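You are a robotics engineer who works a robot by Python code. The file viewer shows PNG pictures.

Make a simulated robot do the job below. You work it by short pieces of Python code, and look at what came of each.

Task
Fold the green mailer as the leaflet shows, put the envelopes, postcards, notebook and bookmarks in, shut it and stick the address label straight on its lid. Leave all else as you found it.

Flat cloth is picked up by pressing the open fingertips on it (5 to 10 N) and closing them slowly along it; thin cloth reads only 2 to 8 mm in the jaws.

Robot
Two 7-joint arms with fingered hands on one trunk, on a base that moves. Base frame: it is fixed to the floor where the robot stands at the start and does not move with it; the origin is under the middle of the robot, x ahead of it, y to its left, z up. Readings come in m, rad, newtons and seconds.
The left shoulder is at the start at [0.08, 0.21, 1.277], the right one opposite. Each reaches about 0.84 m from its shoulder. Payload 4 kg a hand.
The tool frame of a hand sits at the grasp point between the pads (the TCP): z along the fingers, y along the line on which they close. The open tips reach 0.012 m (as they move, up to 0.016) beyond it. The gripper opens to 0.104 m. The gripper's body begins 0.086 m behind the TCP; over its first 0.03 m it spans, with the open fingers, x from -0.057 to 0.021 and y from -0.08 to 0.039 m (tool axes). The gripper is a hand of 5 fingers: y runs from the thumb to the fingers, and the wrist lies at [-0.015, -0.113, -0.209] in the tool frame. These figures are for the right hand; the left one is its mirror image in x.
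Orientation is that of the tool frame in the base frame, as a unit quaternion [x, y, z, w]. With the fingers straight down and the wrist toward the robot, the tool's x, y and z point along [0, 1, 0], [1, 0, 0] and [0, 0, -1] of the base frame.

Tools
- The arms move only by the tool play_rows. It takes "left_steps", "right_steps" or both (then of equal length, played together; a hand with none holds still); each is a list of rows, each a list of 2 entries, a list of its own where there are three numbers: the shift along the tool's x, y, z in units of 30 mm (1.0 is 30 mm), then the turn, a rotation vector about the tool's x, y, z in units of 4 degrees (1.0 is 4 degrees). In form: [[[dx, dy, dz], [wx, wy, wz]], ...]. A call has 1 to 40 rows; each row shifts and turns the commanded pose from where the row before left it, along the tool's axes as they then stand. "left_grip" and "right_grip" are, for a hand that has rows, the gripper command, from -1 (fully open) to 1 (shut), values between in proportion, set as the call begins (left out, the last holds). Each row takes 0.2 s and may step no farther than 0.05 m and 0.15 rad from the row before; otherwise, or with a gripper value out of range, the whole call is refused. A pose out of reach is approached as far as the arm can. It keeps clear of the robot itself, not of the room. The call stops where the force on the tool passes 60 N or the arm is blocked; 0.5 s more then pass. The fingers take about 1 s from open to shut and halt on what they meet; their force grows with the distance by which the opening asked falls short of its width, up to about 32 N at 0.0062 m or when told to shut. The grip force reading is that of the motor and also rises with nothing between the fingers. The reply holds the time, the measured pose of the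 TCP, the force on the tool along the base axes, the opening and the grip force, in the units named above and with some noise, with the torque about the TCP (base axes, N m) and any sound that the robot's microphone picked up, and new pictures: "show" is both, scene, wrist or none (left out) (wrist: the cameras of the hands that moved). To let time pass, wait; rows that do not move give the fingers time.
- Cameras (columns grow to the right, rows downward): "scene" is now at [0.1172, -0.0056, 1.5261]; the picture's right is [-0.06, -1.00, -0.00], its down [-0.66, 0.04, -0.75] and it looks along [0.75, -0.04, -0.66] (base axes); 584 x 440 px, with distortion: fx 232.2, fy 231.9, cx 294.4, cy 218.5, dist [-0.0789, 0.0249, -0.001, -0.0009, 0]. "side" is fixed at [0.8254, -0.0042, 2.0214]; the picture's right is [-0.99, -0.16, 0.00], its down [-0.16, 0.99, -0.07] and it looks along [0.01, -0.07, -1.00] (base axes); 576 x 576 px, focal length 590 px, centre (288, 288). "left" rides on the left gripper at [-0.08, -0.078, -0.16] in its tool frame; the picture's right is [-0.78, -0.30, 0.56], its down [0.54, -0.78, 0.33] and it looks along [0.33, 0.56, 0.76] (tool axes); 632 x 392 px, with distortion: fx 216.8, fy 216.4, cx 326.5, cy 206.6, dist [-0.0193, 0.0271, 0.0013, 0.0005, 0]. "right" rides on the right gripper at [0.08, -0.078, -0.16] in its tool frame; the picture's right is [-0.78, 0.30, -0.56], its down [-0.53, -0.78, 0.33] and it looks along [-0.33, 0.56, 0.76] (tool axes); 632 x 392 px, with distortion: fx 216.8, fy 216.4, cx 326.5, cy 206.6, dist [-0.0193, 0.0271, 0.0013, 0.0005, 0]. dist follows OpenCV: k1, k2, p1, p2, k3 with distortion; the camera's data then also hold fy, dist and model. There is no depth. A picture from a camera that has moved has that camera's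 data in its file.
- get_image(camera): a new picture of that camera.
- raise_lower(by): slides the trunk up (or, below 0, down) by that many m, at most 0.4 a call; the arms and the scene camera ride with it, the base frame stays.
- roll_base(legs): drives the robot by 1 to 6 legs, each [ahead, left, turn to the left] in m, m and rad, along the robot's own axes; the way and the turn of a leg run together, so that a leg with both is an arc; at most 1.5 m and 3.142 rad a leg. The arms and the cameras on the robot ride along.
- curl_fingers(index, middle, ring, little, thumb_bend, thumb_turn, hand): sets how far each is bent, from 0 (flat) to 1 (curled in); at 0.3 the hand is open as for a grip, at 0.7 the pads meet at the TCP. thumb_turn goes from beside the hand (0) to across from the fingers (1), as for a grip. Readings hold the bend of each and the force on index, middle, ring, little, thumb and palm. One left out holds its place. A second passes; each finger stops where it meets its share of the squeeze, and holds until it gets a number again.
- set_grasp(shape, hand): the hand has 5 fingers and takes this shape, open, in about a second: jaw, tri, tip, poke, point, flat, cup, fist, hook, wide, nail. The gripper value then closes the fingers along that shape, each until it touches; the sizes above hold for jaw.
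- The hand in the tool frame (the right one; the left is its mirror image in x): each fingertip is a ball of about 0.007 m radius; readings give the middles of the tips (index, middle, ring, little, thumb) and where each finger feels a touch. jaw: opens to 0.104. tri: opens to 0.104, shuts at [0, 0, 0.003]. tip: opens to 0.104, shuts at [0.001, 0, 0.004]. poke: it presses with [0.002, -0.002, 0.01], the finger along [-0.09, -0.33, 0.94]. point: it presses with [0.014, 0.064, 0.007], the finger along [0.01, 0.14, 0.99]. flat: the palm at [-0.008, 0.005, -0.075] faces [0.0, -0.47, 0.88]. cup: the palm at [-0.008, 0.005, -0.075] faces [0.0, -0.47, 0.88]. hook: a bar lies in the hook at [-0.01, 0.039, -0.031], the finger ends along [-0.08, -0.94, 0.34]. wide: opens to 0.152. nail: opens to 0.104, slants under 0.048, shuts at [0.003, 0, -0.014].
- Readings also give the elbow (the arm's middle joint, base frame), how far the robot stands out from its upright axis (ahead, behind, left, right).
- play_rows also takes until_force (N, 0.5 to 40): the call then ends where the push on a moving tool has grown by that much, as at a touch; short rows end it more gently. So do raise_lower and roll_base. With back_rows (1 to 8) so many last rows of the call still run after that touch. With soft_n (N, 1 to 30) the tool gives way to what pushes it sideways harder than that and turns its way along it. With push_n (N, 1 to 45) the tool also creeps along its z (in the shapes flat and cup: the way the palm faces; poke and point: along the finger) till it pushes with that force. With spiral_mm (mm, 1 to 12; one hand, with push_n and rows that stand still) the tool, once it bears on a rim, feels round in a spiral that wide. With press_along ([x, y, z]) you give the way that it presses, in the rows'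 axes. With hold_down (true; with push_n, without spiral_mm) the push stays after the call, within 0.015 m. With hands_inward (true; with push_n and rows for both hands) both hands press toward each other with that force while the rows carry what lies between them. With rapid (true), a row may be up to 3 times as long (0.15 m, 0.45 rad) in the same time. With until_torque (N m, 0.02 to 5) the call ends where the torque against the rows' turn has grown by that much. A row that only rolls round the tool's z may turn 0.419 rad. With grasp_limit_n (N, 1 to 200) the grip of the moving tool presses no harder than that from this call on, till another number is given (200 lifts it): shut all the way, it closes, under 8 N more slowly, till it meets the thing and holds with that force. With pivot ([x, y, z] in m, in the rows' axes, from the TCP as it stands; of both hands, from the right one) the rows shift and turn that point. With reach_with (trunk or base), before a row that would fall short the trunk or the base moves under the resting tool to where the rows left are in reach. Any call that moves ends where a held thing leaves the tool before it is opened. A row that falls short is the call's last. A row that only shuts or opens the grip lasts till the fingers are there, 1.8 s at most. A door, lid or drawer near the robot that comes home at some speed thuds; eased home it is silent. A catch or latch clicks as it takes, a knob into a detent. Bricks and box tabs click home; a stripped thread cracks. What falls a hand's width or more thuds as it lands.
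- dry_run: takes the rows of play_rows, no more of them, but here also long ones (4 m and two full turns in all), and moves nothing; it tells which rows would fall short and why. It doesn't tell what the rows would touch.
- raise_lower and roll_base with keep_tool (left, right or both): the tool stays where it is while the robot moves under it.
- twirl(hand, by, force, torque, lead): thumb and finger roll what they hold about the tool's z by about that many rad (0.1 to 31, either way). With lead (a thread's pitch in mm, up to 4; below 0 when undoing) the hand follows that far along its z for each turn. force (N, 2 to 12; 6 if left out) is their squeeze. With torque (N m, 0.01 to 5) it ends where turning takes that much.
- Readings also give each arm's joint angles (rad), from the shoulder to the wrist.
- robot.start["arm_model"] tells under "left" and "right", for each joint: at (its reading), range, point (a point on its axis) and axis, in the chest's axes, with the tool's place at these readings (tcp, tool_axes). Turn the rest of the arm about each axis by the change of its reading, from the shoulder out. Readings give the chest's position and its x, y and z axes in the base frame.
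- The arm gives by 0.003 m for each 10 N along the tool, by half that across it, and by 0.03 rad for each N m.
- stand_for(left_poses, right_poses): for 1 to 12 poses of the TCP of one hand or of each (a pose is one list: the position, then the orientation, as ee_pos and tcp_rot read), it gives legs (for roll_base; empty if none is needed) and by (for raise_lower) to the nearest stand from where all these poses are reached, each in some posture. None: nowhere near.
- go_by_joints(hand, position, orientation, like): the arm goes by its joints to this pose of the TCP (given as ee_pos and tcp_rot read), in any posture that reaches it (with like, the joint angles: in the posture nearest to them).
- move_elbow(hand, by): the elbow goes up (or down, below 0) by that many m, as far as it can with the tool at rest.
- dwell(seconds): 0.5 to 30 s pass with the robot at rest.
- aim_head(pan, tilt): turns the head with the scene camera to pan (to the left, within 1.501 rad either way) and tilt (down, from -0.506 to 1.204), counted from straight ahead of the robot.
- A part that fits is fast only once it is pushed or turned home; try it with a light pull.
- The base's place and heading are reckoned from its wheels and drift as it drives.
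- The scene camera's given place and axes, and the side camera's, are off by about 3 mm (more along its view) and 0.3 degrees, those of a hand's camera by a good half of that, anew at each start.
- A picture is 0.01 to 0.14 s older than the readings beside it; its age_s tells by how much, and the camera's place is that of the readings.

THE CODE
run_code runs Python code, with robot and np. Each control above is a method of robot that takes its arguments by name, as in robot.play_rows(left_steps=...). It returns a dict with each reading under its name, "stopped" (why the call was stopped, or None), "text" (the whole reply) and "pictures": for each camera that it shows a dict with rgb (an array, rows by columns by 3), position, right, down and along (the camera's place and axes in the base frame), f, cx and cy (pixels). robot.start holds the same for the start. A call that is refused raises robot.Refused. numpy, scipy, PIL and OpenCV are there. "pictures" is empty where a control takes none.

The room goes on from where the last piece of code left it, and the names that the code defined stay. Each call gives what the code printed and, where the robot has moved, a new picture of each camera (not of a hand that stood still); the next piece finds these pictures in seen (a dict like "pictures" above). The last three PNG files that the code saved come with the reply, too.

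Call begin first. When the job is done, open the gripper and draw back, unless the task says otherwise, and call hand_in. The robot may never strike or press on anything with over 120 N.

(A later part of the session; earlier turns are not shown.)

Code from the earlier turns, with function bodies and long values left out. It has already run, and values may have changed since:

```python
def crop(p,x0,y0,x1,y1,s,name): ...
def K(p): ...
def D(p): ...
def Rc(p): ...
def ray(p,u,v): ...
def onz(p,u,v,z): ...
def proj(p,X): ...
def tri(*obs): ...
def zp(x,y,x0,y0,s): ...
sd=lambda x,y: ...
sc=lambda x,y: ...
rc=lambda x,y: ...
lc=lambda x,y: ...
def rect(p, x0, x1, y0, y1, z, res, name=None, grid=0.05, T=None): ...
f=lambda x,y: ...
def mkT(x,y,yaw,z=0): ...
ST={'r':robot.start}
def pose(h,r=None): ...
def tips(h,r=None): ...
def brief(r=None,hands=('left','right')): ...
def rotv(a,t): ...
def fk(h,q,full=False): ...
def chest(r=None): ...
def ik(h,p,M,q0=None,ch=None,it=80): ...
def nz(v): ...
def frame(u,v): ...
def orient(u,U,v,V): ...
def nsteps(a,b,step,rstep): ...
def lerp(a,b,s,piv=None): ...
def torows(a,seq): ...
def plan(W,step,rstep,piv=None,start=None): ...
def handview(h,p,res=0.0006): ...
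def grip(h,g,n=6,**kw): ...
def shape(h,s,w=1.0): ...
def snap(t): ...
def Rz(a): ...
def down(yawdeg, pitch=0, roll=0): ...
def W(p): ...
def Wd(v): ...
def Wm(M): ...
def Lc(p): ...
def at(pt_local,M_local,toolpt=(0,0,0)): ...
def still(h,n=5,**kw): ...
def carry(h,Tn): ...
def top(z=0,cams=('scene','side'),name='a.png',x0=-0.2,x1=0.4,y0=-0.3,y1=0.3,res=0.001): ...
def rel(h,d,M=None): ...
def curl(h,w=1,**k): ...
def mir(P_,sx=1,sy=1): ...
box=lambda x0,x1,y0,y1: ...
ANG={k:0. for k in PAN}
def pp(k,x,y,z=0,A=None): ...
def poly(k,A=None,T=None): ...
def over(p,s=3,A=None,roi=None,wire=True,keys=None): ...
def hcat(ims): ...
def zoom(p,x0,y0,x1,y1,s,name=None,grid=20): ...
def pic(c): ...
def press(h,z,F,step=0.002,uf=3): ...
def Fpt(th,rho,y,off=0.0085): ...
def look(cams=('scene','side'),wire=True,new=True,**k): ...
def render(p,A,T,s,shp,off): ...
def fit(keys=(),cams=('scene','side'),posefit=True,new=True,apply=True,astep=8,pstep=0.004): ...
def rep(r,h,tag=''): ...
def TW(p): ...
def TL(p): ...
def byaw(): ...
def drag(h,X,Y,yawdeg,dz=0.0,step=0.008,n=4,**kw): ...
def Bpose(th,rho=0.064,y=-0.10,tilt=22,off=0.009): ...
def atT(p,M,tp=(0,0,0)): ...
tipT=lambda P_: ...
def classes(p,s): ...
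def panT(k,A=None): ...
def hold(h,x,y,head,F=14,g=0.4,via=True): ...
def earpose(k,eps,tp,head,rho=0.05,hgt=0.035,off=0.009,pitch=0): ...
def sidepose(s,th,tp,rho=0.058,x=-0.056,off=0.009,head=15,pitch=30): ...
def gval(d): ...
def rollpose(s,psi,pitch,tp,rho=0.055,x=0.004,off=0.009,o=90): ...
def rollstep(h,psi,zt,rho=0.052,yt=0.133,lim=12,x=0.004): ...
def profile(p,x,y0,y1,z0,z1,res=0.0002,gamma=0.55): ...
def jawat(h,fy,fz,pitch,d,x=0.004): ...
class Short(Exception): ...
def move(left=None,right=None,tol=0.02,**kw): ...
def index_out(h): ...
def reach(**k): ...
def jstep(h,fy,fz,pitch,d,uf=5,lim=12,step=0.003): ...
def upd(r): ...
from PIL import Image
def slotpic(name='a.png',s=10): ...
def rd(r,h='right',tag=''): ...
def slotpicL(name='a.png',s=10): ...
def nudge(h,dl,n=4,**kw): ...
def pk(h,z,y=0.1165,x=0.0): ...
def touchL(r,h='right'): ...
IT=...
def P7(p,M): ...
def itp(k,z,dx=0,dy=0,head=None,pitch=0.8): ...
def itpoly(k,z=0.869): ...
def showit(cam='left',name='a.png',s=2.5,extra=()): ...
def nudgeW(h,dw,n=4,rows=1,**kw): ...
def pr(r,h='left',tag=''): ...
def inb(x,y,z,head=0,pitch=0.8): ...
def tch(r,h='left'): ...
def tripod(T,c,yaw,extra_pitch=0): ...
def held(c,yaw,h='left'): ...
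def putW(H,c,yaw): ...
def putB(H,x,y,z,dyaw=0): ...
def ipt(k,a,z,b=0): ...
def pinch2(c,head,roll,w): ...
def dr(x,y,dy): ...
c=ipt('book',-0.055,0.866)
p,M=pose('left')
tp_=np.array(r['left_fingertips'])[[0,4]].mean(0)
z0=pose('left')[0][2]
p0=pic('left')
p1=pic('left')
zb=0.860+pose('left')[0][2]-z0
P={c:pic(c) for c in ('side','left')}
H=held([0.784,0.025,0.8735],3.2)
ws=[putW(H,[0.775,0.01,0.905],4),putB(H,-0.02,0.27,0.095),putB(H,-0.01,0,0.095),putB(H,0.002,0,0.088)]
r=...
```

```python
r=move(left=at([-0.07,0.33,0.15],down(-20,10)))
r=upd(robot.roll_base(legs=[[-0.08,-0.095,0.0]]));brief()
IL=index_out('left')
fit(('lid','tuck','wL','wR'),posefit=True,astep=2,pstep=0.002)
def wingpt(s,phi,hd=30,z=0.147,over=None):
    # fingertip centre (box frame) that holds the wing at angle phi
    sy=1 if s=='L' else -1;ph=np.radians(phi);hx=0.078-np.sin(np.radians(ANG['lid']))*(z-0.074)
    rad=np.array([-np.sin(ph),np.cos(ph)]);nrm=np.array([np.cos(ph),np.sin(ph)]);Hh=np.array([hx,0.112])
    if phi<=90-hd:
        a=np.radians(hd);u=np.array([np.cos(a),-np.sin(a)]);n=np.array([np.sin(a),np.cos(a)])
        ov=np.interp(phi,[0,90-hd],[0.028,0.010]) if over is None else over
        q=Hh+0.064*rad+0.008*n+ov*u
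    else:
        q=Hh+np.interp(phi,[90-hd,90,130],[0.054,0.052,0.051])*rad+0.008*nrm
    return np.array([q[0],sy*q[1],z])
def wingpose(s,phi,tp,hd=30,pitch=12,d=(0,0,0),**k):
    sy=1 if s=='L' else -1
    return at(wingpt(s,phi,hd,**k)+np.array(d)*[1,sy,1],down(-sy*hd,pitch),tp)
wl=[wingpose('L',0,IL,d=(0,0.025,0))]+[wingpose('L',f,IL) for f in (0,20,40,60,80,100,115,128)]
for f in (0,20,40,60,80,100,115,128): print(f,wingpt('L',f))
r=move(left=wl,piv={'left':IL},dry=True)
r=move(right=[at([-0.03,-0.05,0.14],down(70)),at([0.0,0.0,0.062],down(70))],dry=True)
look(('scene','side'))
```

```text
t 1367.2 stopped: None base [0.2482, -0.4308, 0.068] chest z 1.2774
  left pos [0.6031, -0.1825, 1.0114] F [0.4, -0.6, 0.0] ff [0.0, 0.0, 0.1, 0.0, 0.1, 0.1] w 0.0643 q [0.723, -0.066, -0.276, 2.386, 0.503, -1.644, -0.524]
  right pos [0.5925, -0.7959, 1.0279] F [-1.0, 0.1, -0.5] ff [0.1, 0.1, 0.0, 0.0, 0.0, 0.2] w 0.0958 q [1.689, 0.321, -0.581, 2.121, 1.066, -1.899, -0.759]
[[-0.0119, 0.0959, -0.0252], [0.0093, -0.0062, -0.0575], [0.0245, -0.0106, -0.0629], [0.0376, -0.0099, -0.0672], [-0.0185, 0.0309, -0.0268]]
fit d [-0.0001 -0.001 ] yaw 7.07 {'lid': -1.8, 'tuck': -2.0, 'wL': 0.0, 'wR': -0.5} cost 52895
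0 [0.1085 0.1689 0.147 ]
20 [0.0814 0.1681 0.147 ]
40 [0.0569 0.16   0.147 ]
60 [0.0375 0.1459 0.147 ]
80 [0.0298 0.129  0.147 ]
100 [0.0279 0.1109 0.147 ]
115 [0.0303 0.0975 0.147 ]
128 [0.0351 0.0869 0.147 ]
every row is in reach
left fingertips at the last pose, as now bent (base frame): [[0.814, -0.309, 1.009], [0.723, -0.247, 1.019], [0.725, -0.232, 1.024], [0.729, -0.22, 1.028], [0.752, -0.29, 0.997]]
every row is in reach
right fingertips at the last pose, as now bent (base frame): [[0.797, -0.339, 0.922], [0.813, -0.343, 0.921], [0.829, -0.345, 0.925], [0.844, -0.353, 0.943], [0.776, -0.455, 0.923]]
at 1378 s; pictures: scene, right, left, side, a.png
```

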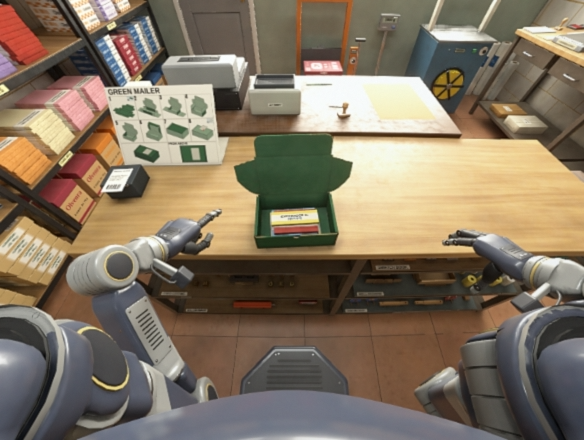

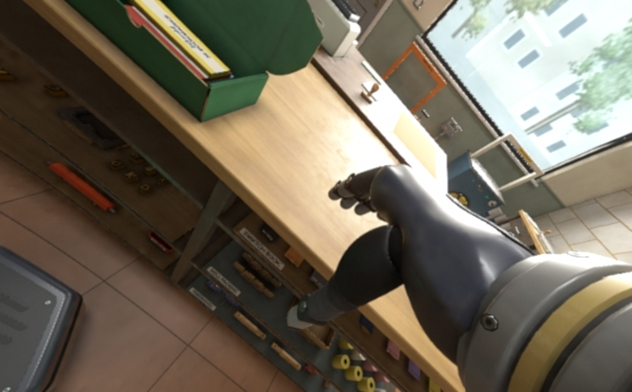

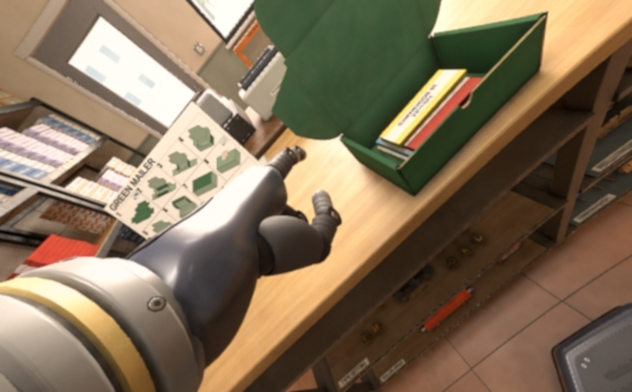

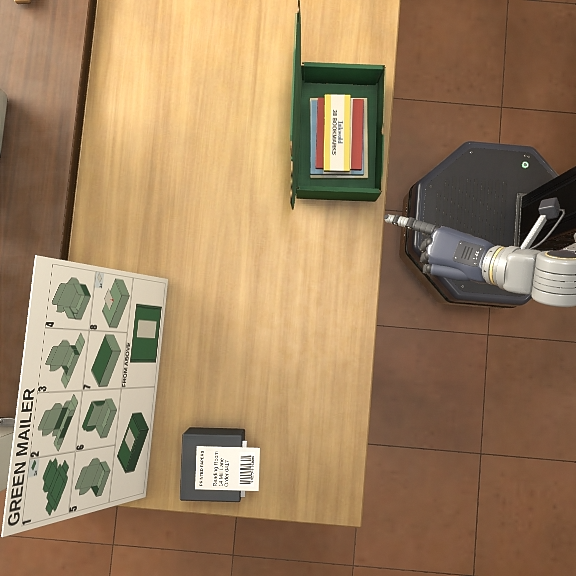

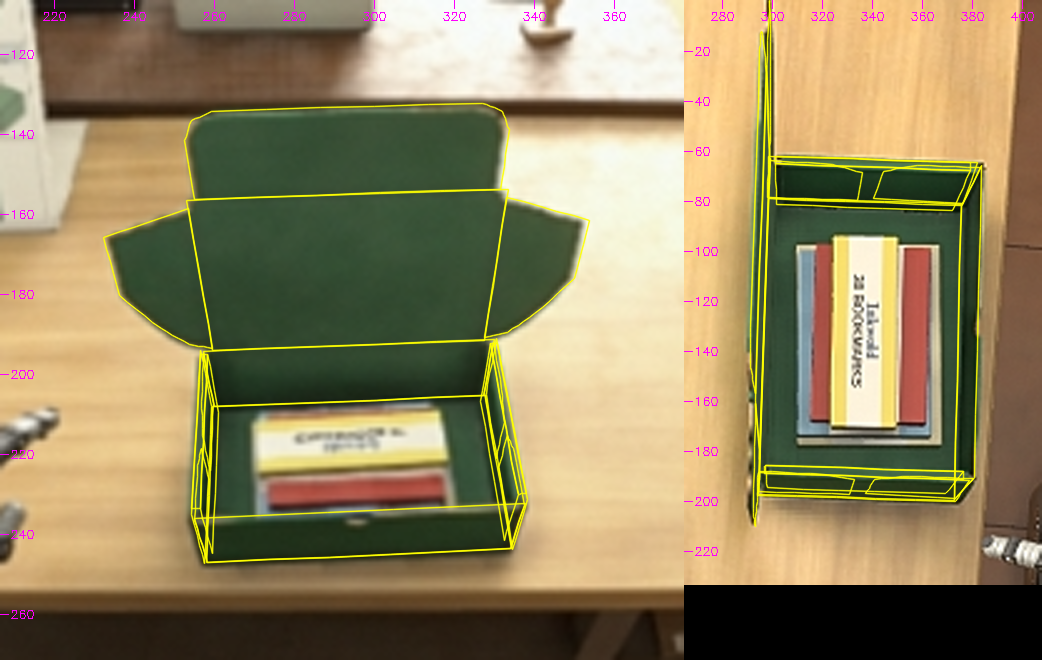

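```python
def holdstack(h,F=16,y=0.0):
    sy=1 if h=='left' else -1
    if ST['r'][h+'_shape']!='jaw': shape(h,'jaw',0.5)
    grip(h,0.4,5)
    move(**{h:[at([-0.06,sy*0.16,0.15],down(-sy*60)),at([-0.01,sy*0.02,0.12],down(-sy*70)),at([0.0,y,0.072],down(-sy*70))]},hold=1)
    r=press(h,0.052,F);print('hold',h,r[h+'_finger forces'],Lc(tips(h))[[0,1,4]].ravel());return r
r=holdstack('right')
r=move(left=[wingpose('L',0,IL,d=(-0.07,0.07,0)),wl[0]],piv={'left':IL},hold=1)
for fs in ((0,10,20),(30,40,50,60)):
    r=move(left=[wingpose('L',f,IL) for f in fs],piv={'left':IL},step=0.005,until_force=6,hold=3);rep(r,'left',str(fs[-1]));print(touchL(r,'left')[0],Lc(tips('left'))[0])
ANG.update(wL=45,lid=8)
fit(('lid','wL'),posefit=True,astep=6,pstep=0.002)
look(('scene','side','left','right'))
```

```text
STOP stopped in row 10 (right hand): the force on the tool changed by as much as was asked; the commanded pose now lies on the row's line, as far along as the tool got
  err right [ 0.0006 -0.0005  0.0067] 0.0
hold right [4.8, 0.0, 0.1, 0.1, 12.6, 0.1] [ 0.0026  0.0253  0.0549  0.0194  0.0208  0.0546 -0.0078 -0.0207  0.0557]
  err left [ 0.0022  0.0017 -0.0031] 0.005
20 ff [1.9, 0.0, 0.0, 0.0, 0.1, 0.0] F [0.88, 1.38, -0.66] other [0.2, 0.05, 16.43] []
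[0.0625, 0.1737, 0.1556] [0.0837 0.1701 0.1418]
  err left [-0.0016 -0.0029  0.0029] 0.003
60 ff [1.3, 0.1, 0.0, 0.0, 0.1, 0.1] F [1.33, 1.3, -0.1] other [-0.74, -1.44, 16.38] []
[0.0192, 0.147, 0.1605] [0.0373 0.1434 0.1501]
fit d [-0.0015  0.0002] yaw 7.43 {'lid': 7.2, 'wL': 63.8} cost 47447
at 1402 s; pictures: scene, right, left, side, a.png, b.png
```

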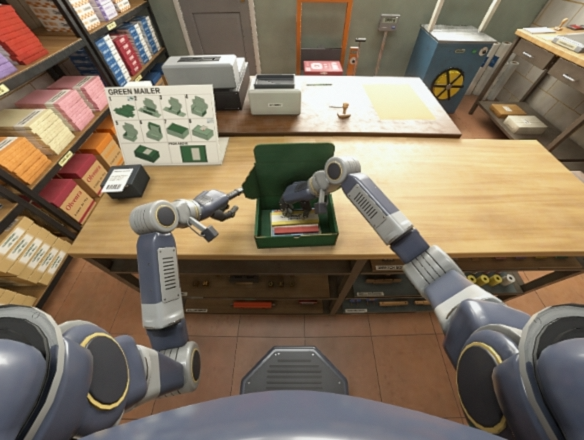

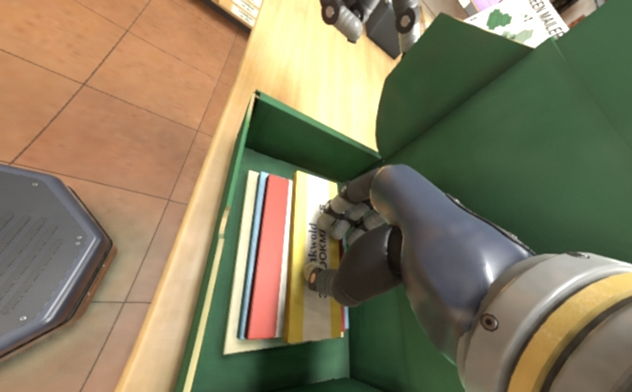

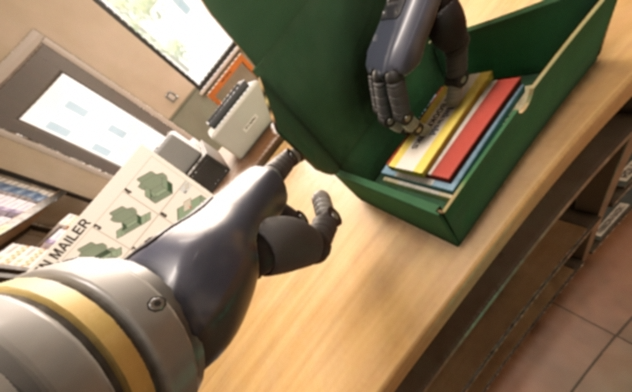

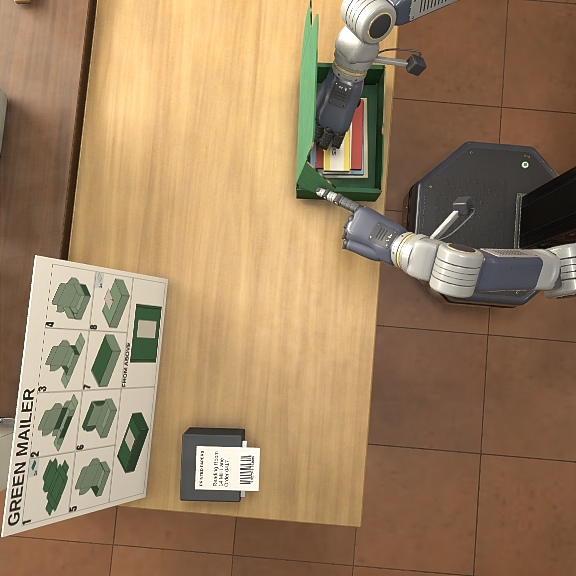

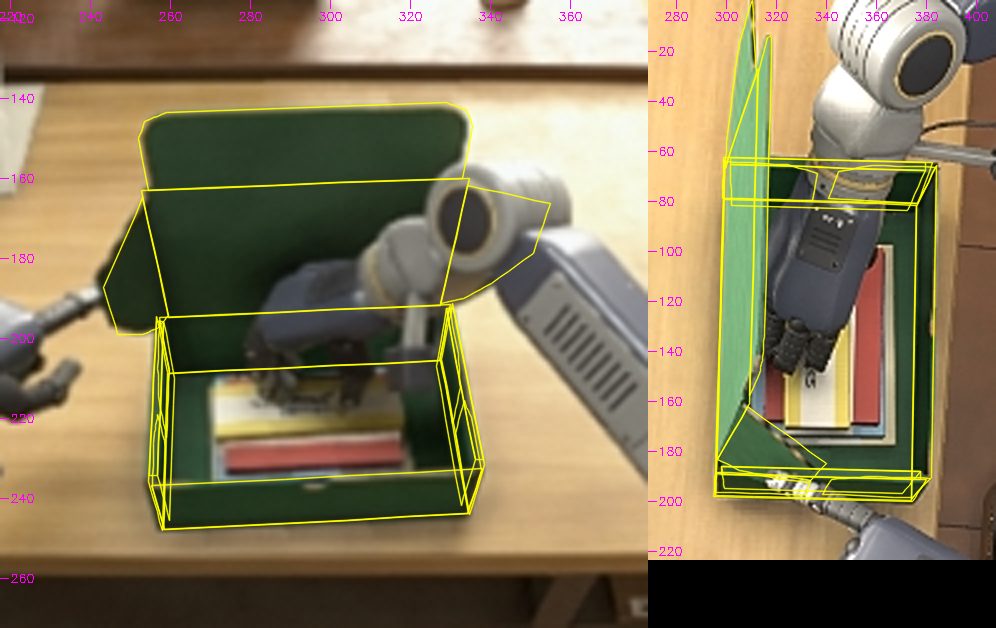

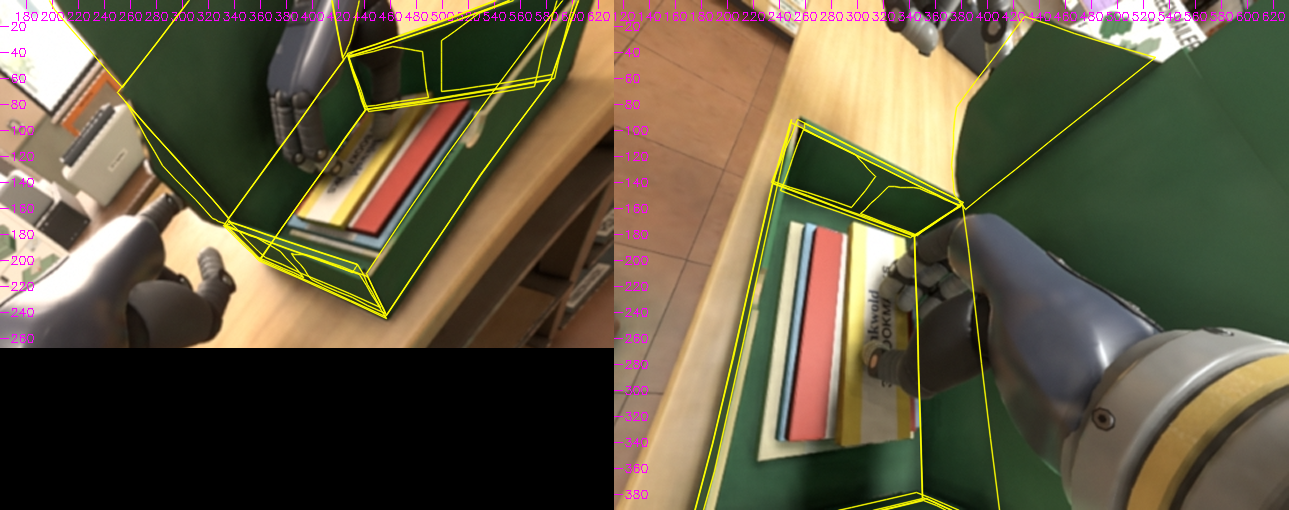

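```python
def wp(s,f,tp,**k):
    l0=ANG['lid'];ANG['lid']=float(np.interp(f,[0,50,60,90,130],[-2,0,4,2,-4]));w=wingpose(s,f,tp,**k);ANG['lid']=l0;return w
for fs in ((70,80,90,100),(110,120,127)):
    r=move(left=[wp('L',f,IL) for f in fs],piv={'left':IL},step=0.005,until_force=6,hold=3);rep(r,'left',str(fs[-1]));print(touchL(r,'left')[0],Lc(tips('left'))[0])
ANG.update(wL=125,lid=-3)
fit(('lid',),posefit=True,astep=4,pstep=0.002)
look(('scene','side','left','right'))
```

```text
100 ff [1.5, 0.0, 0.0, 0.0, 0.0, 0.1] F [0.05, 2.25, 0.61] other [-0.31, -0.86, 15.84] []
[0.0271, 0.1039, 0.1455] [0.0219 0.1122 0.143 ]
127 ff [1.9, 0.1, 0.2, 0.1, 0.0, 0.0] F [-0.91, 2.39, 0.15] other [-0.06, -1.18, 16.38] []
[0.0398, 0.0809, 0.1418] [0.0354 0.0871 0.143 ]
fit d [ 0.001  -0.0004] yaw 7.71 {'lid': 1.0} cost 45287
at 1408 s; pictures: scene, right, left, side, a.png, b.png
```

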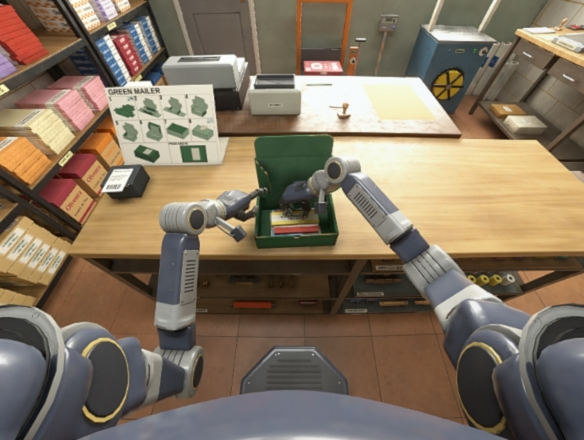

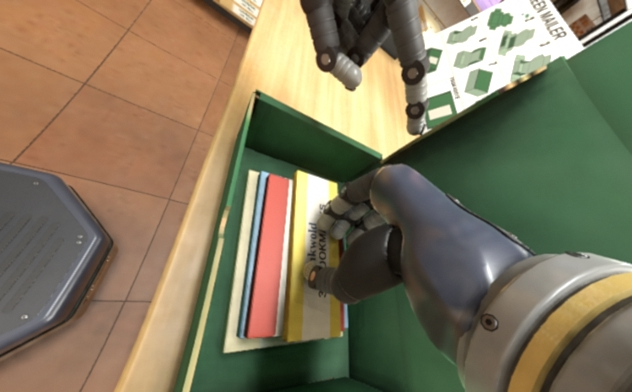

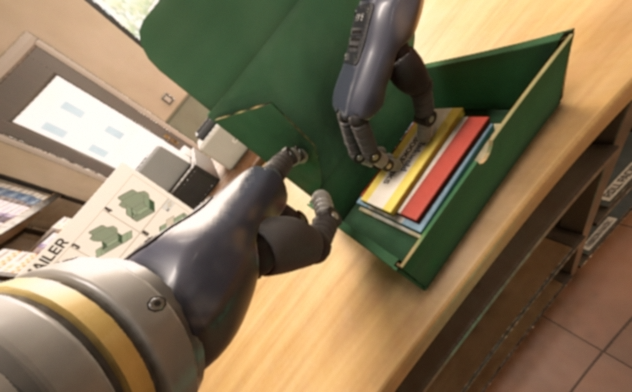

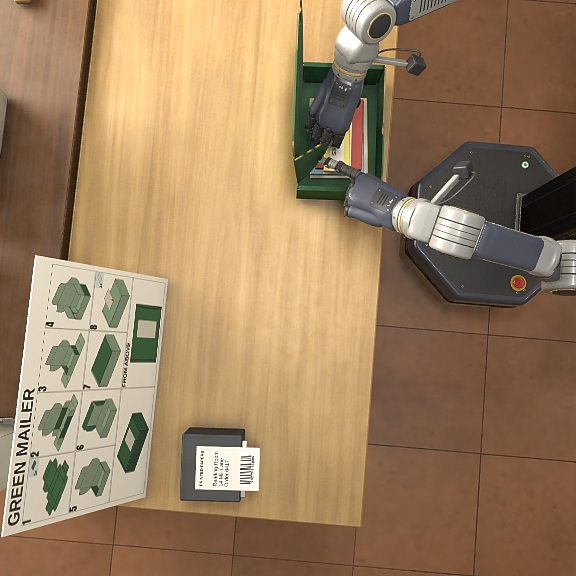

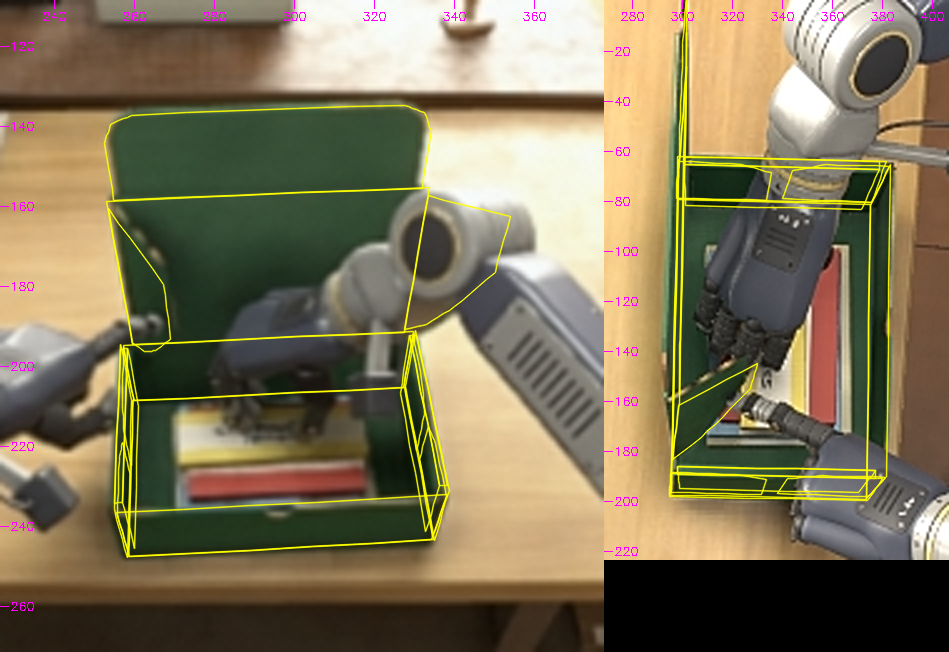

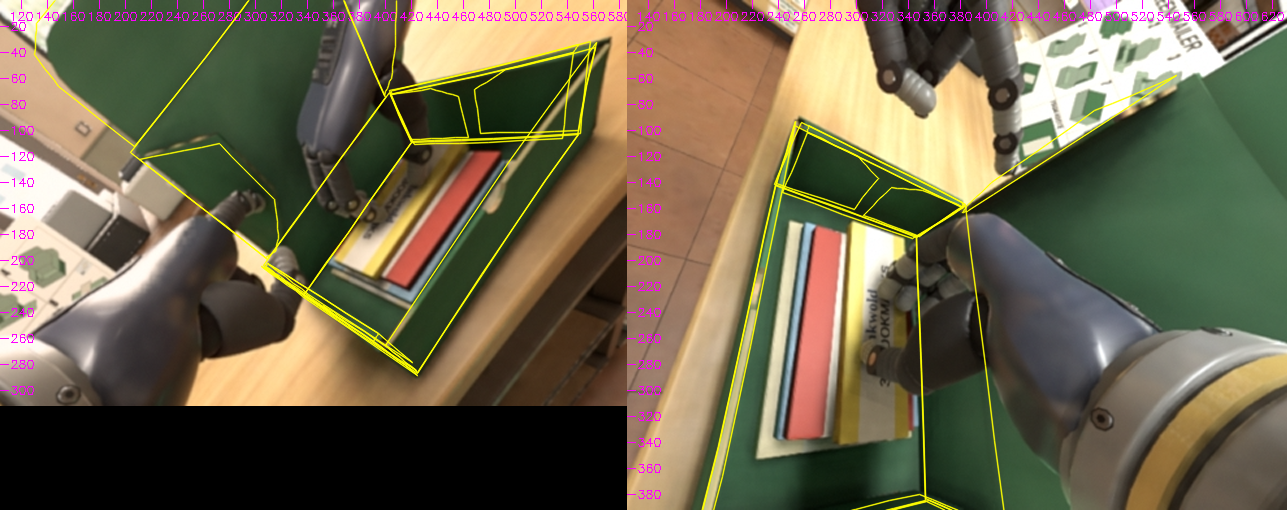

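```python
r=move(left=[wp('L',f,IL) for f in (110,95,80)]+[wp('L',70,IL,d=(-0.03,0.04,0))],piv={'left':IL},step=0.008,hold=2)
ANG.update(wL=90,lid=-2)
def wingview(name='a.png'):
    ps=[pic('side') for _ in range(2)];p=dict(ps[0]);p['rgb']=np.mean([q['rgb'] for q in ps],0).astype(np.uint8)
    a=over(p,5,roi=(270,0,410,215),wire=False);b=over(p,5,roi=(270,0,410,215),keys=('lid','wL','wR','tuck','sL','sR','F'))
    Image.fromarray(hcat([a,b])).save(name)
wingview()
look(('left','right'))
```

```text
at 1412 s; pictures: scene, left, side, a.png, b.png
```

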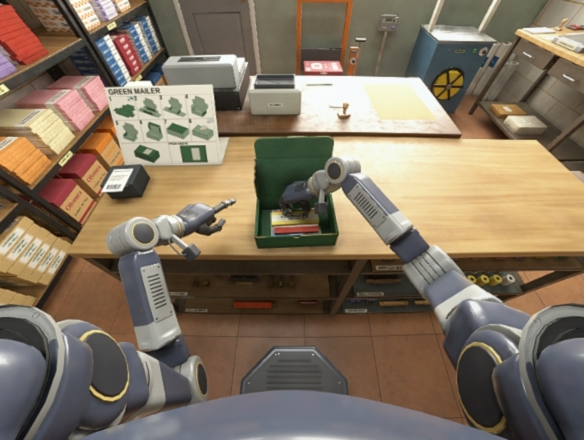

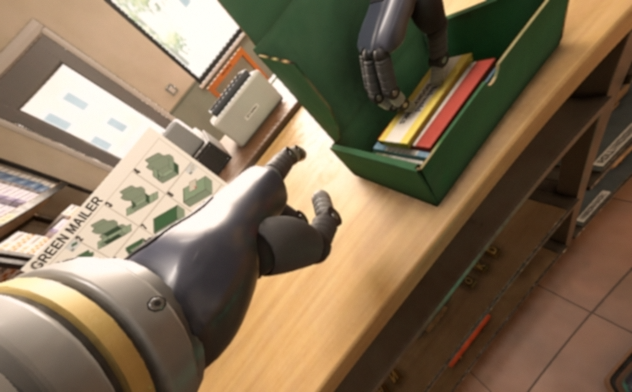

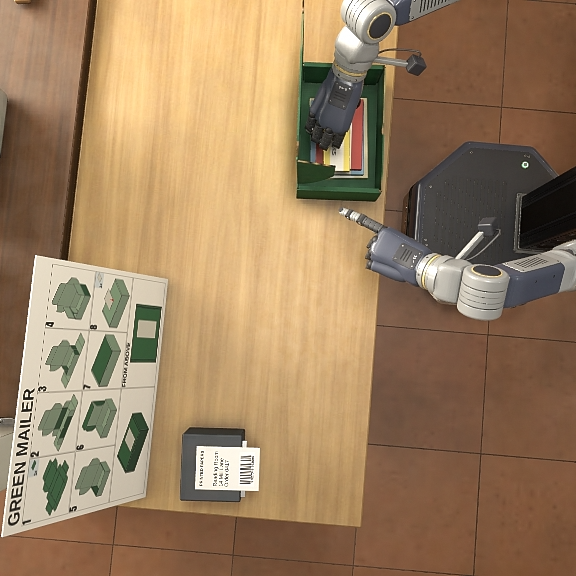

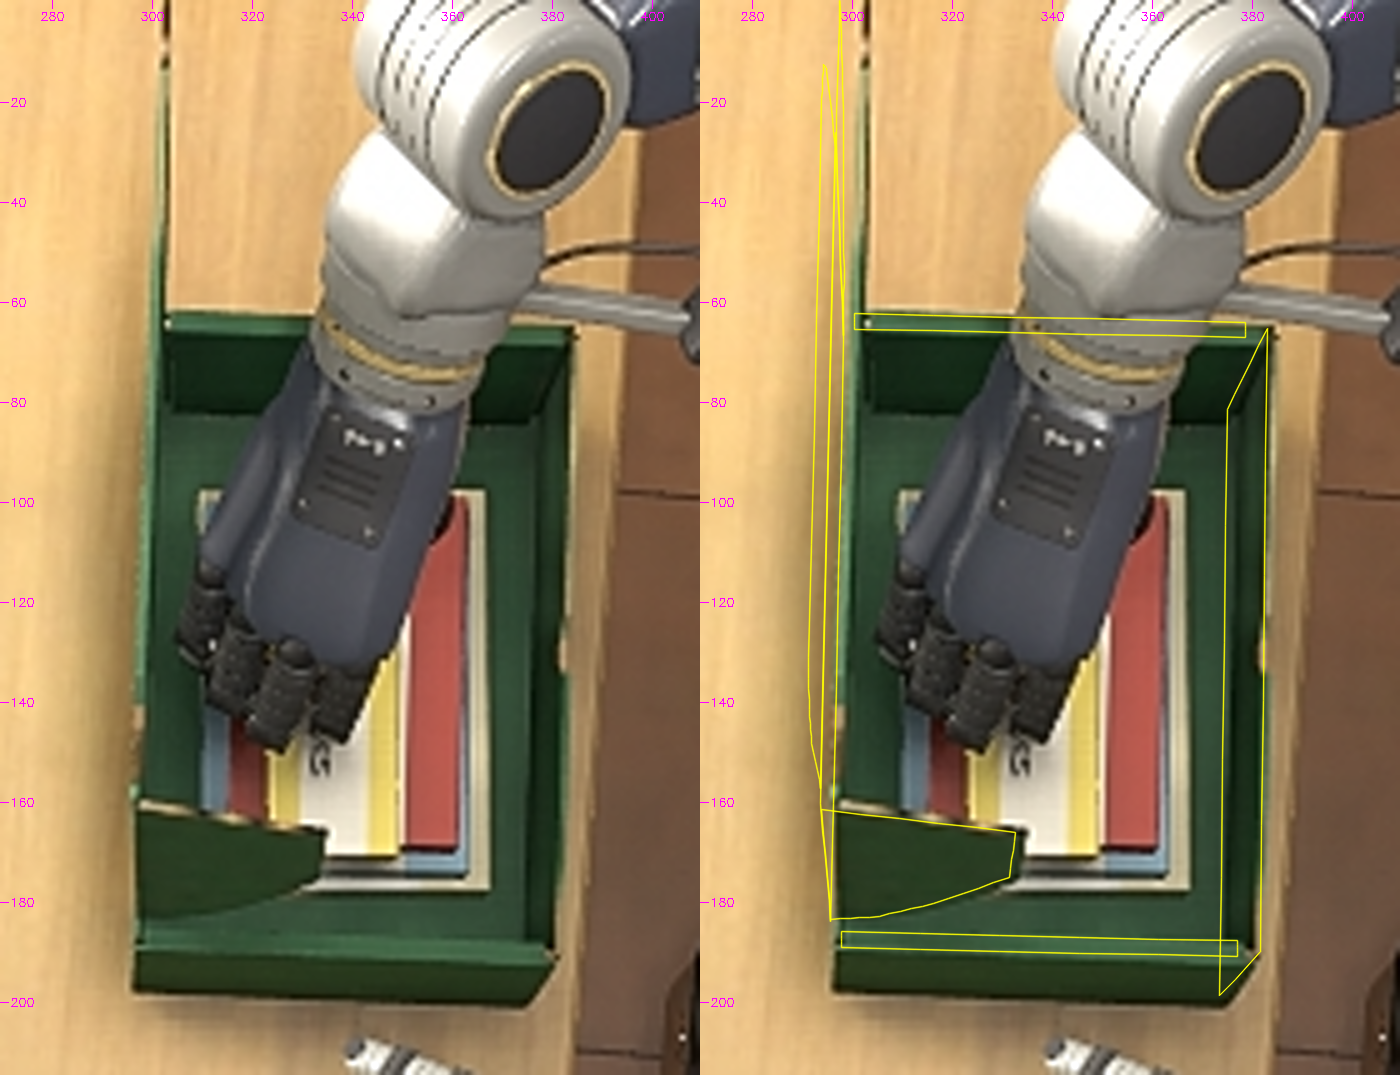

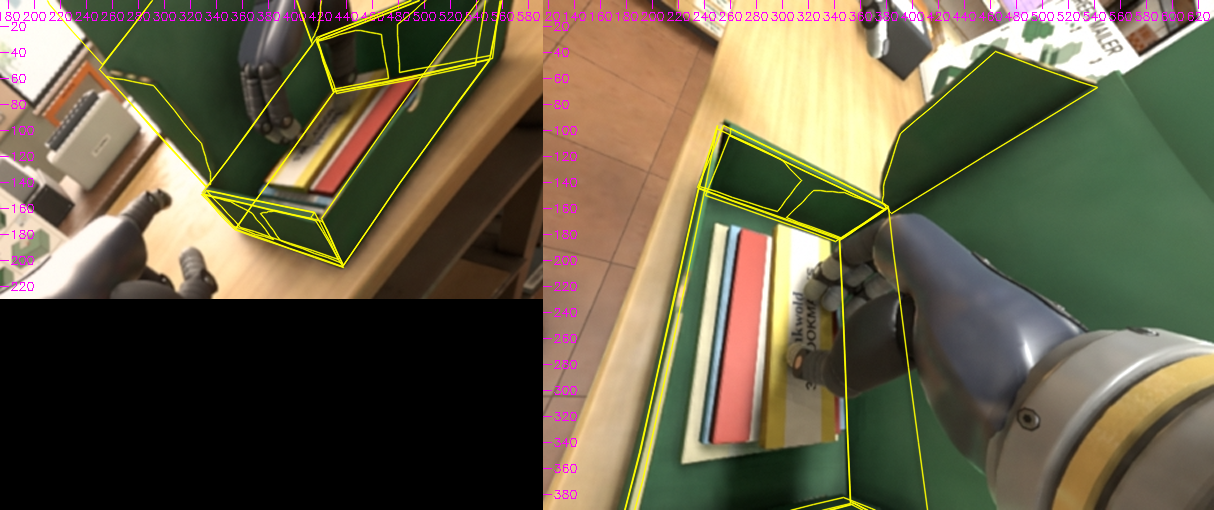

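```python
r=move(right=[rel('right',[0,0,0.03]),at([-0.03,-0.04,0.135],down(65)),at([-0.10,-0.27,0.17],down(35,10))],step=0.02)
IR=index_out('right')
r=move(left=at([-0.12,0.2,0.15],down(-40,5)))
shape('left','jaw',0.5);grip('left',0.4,5)
fit(('lid',),posefit=True,astep=3,pstep=0.002)
r=move(left=[at([-0.08,0.07,0.125],down(-45)),at([-0.03,0.01,0.115],down(-45)),at([0.0,0.0,0.085],down(-45)),at([0.0,0.0,0.072],down(-45))],step=0.015,until_force=4,hold=1)
if not r['stopped']:
    r=press('left',0.052,16);print(r['left_finger forces'],Lc(tips('left'))[[0,1,4]].ravel())
def wp(s,f,tp,**k):
    l0=ANG['lid'];ANG['lid']=float(np.interp(f,[0,50,60,90,130],[l0,l0+1,4,2,-4]));w=wingpose(s,f,tp,**k);ANG['lid']=l0;return w
wr=[wp('R',0,IR,d=(-0.07,0.07,0)),wp('R',0,IR,d=(0,0.025,0))]
r=move(right=wr+[wp('R',f,IR) for f in (0,20,40,60,80,100,115,128)],piv={'right':IR},dry=True)
if 'every row' in r['text']: r=move(right=wr,piv={'right':IR},hold=1)
look(('scene','side','left','right'))
```

```text
err right [-0.0008  0.     -0.0051] 0.006
[[0.0118, 0.0963, -0.0257], [-0.01, -0.0067, -0.0568], [-0.0253, -0.0094, -0.0629], [-0.0368, -0.0099, -0.0667], [0.0179, 0.03, -0.0268]]
fit d [-0.001  -0.0001] yaw 7.21 {'lid': 1.4} cost 52931
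STOP stopped in row 8 (left hand): the force on the tool changed by as much as was asked; the commanded pose now lies on the row's line, as far along as the tool got
  err left [-0.0003 -0.0001  0.0059] 0.0
[3.6, 0.0, 0.0, 0.1, 14.5, 0.0] [ 0.0095 -0.018   0.0554  0.0224 -0.0069  0.0553 -0.0184  0.0184  0.0552]
every row is in reach
right fingertips at the last pose, as now bent (base frame): [[0.838, -0.479, 1.008], [0.766, -0.561, 1.018], [0.772, -0.576, 1.023], [0.778, -0.586, 1.027], [0.783, -0.514, 0.996]]
at 1446 s; pictures: scene, right, left, side, a.png, b.png
```

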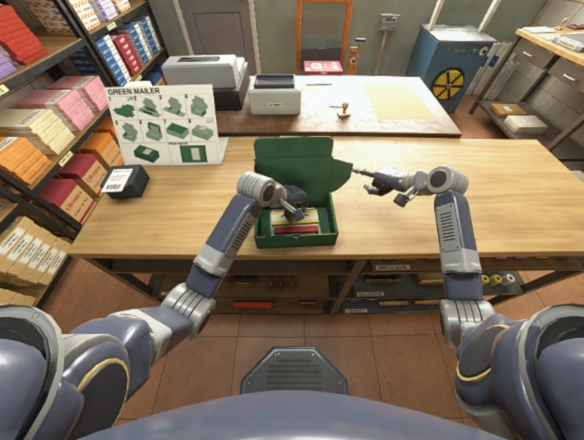

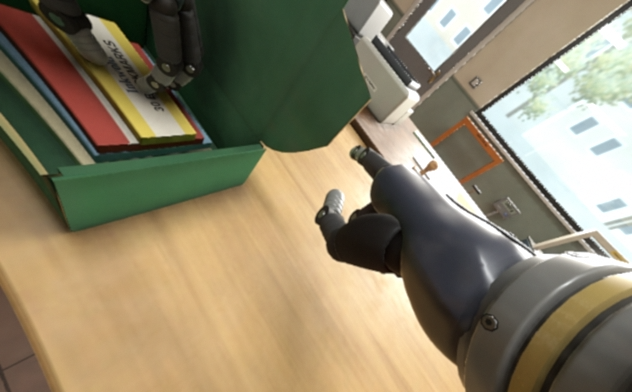

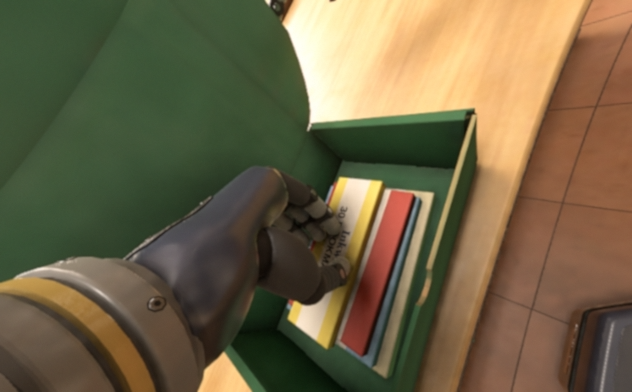

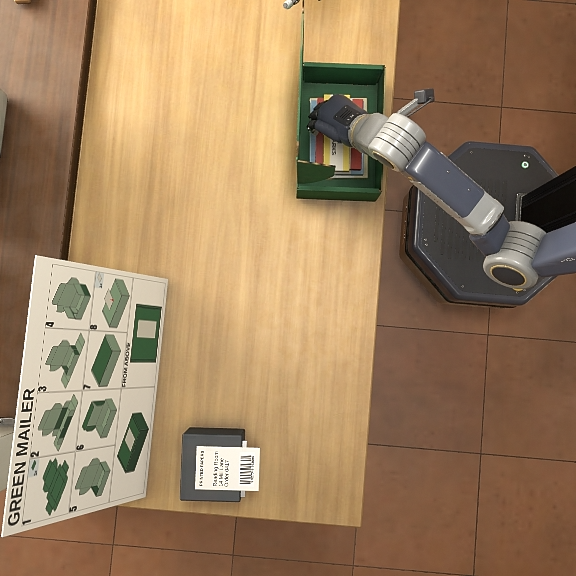

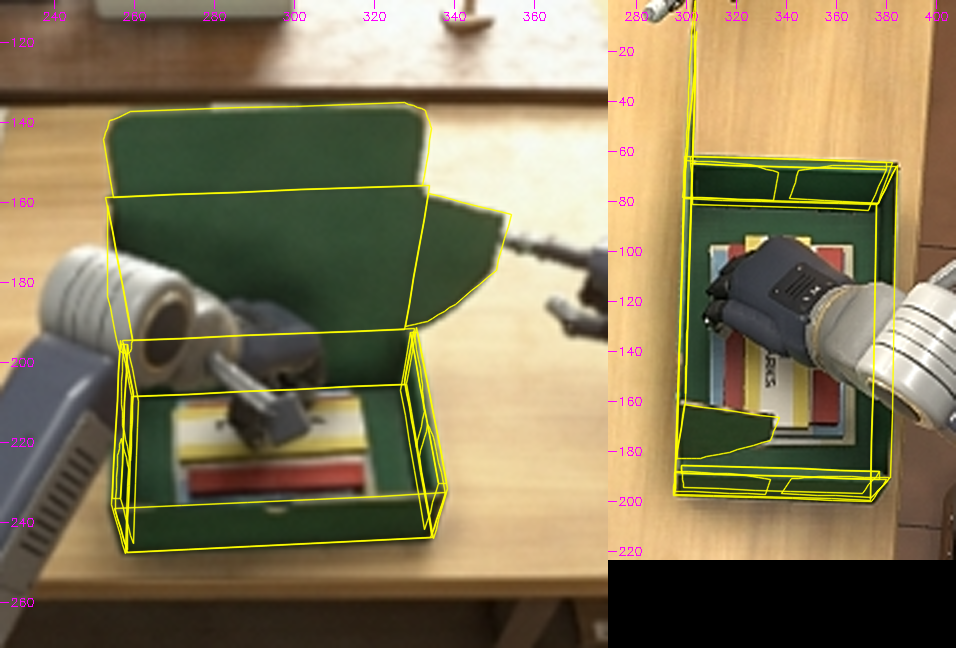

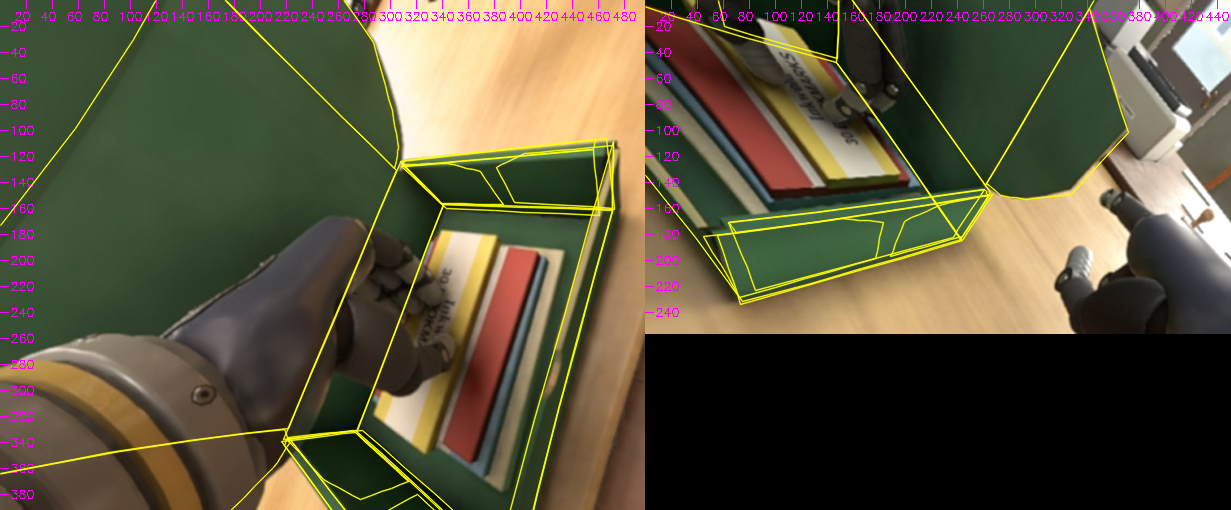

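```python
for fs in ((0,10,20,30,40,50,60),(70,80,90,100),(110,120,127)):
    r=move(right=[wp('R',f,IR) for f in fs],piv={'right':IR},step=0.005,until_force=6,hold=3);rep(r,'right',str(fs[-1]));print(touchL(r,'right')[0],Lc(tips('right'))[0])
    if r['stopped']:break
r=move(right=[wp('R',f,IR) for f in (110,95,80)]+[wp('R',70,IR,d=(-0.03,0.04,0))],piv={'right':IR},step=0.008,hold=2)
ANG.update(wR=90)
fit(('lid',),posefit=True,astep=3,pstep=0.002)
wingview()
look(('left','right'))
```

```text
60 ff [1.8, 0.1, 0.0, 0.0, 0.1, 0.1] F [1.09, -1.02, 0.41] other [0.87, -0.8, 15.81] []
[0.0126, -0.1488, 0.157] [ 0.0325 -0.144   0.1487]
100 ff [2.4, 0.1, 0.1, 0.0, 0.1, 0.1] F [0.63, -2.51, 0.58] other [0.57, -0.01, 15.56] []
[0.0306, -0.1031, 0.1532] [ 0.0266 -0.1111  0.1512]
127 ff [1.9, 0.1, 0.1, 0.0, 0.0, 0.1] F [-0.74, -2.41, -0.02] other [0.61, -0.44, 15.47] []
[0.0422, -0.0804, 0.1465] [ 0.0381 -0.0885  0.1439]
fit d [-0.0004  0.0011] yaw 7.35 {'lid': 2.1} cost 46021
at 1460 s; pictures: scene, right, side, a.png, b.png
```

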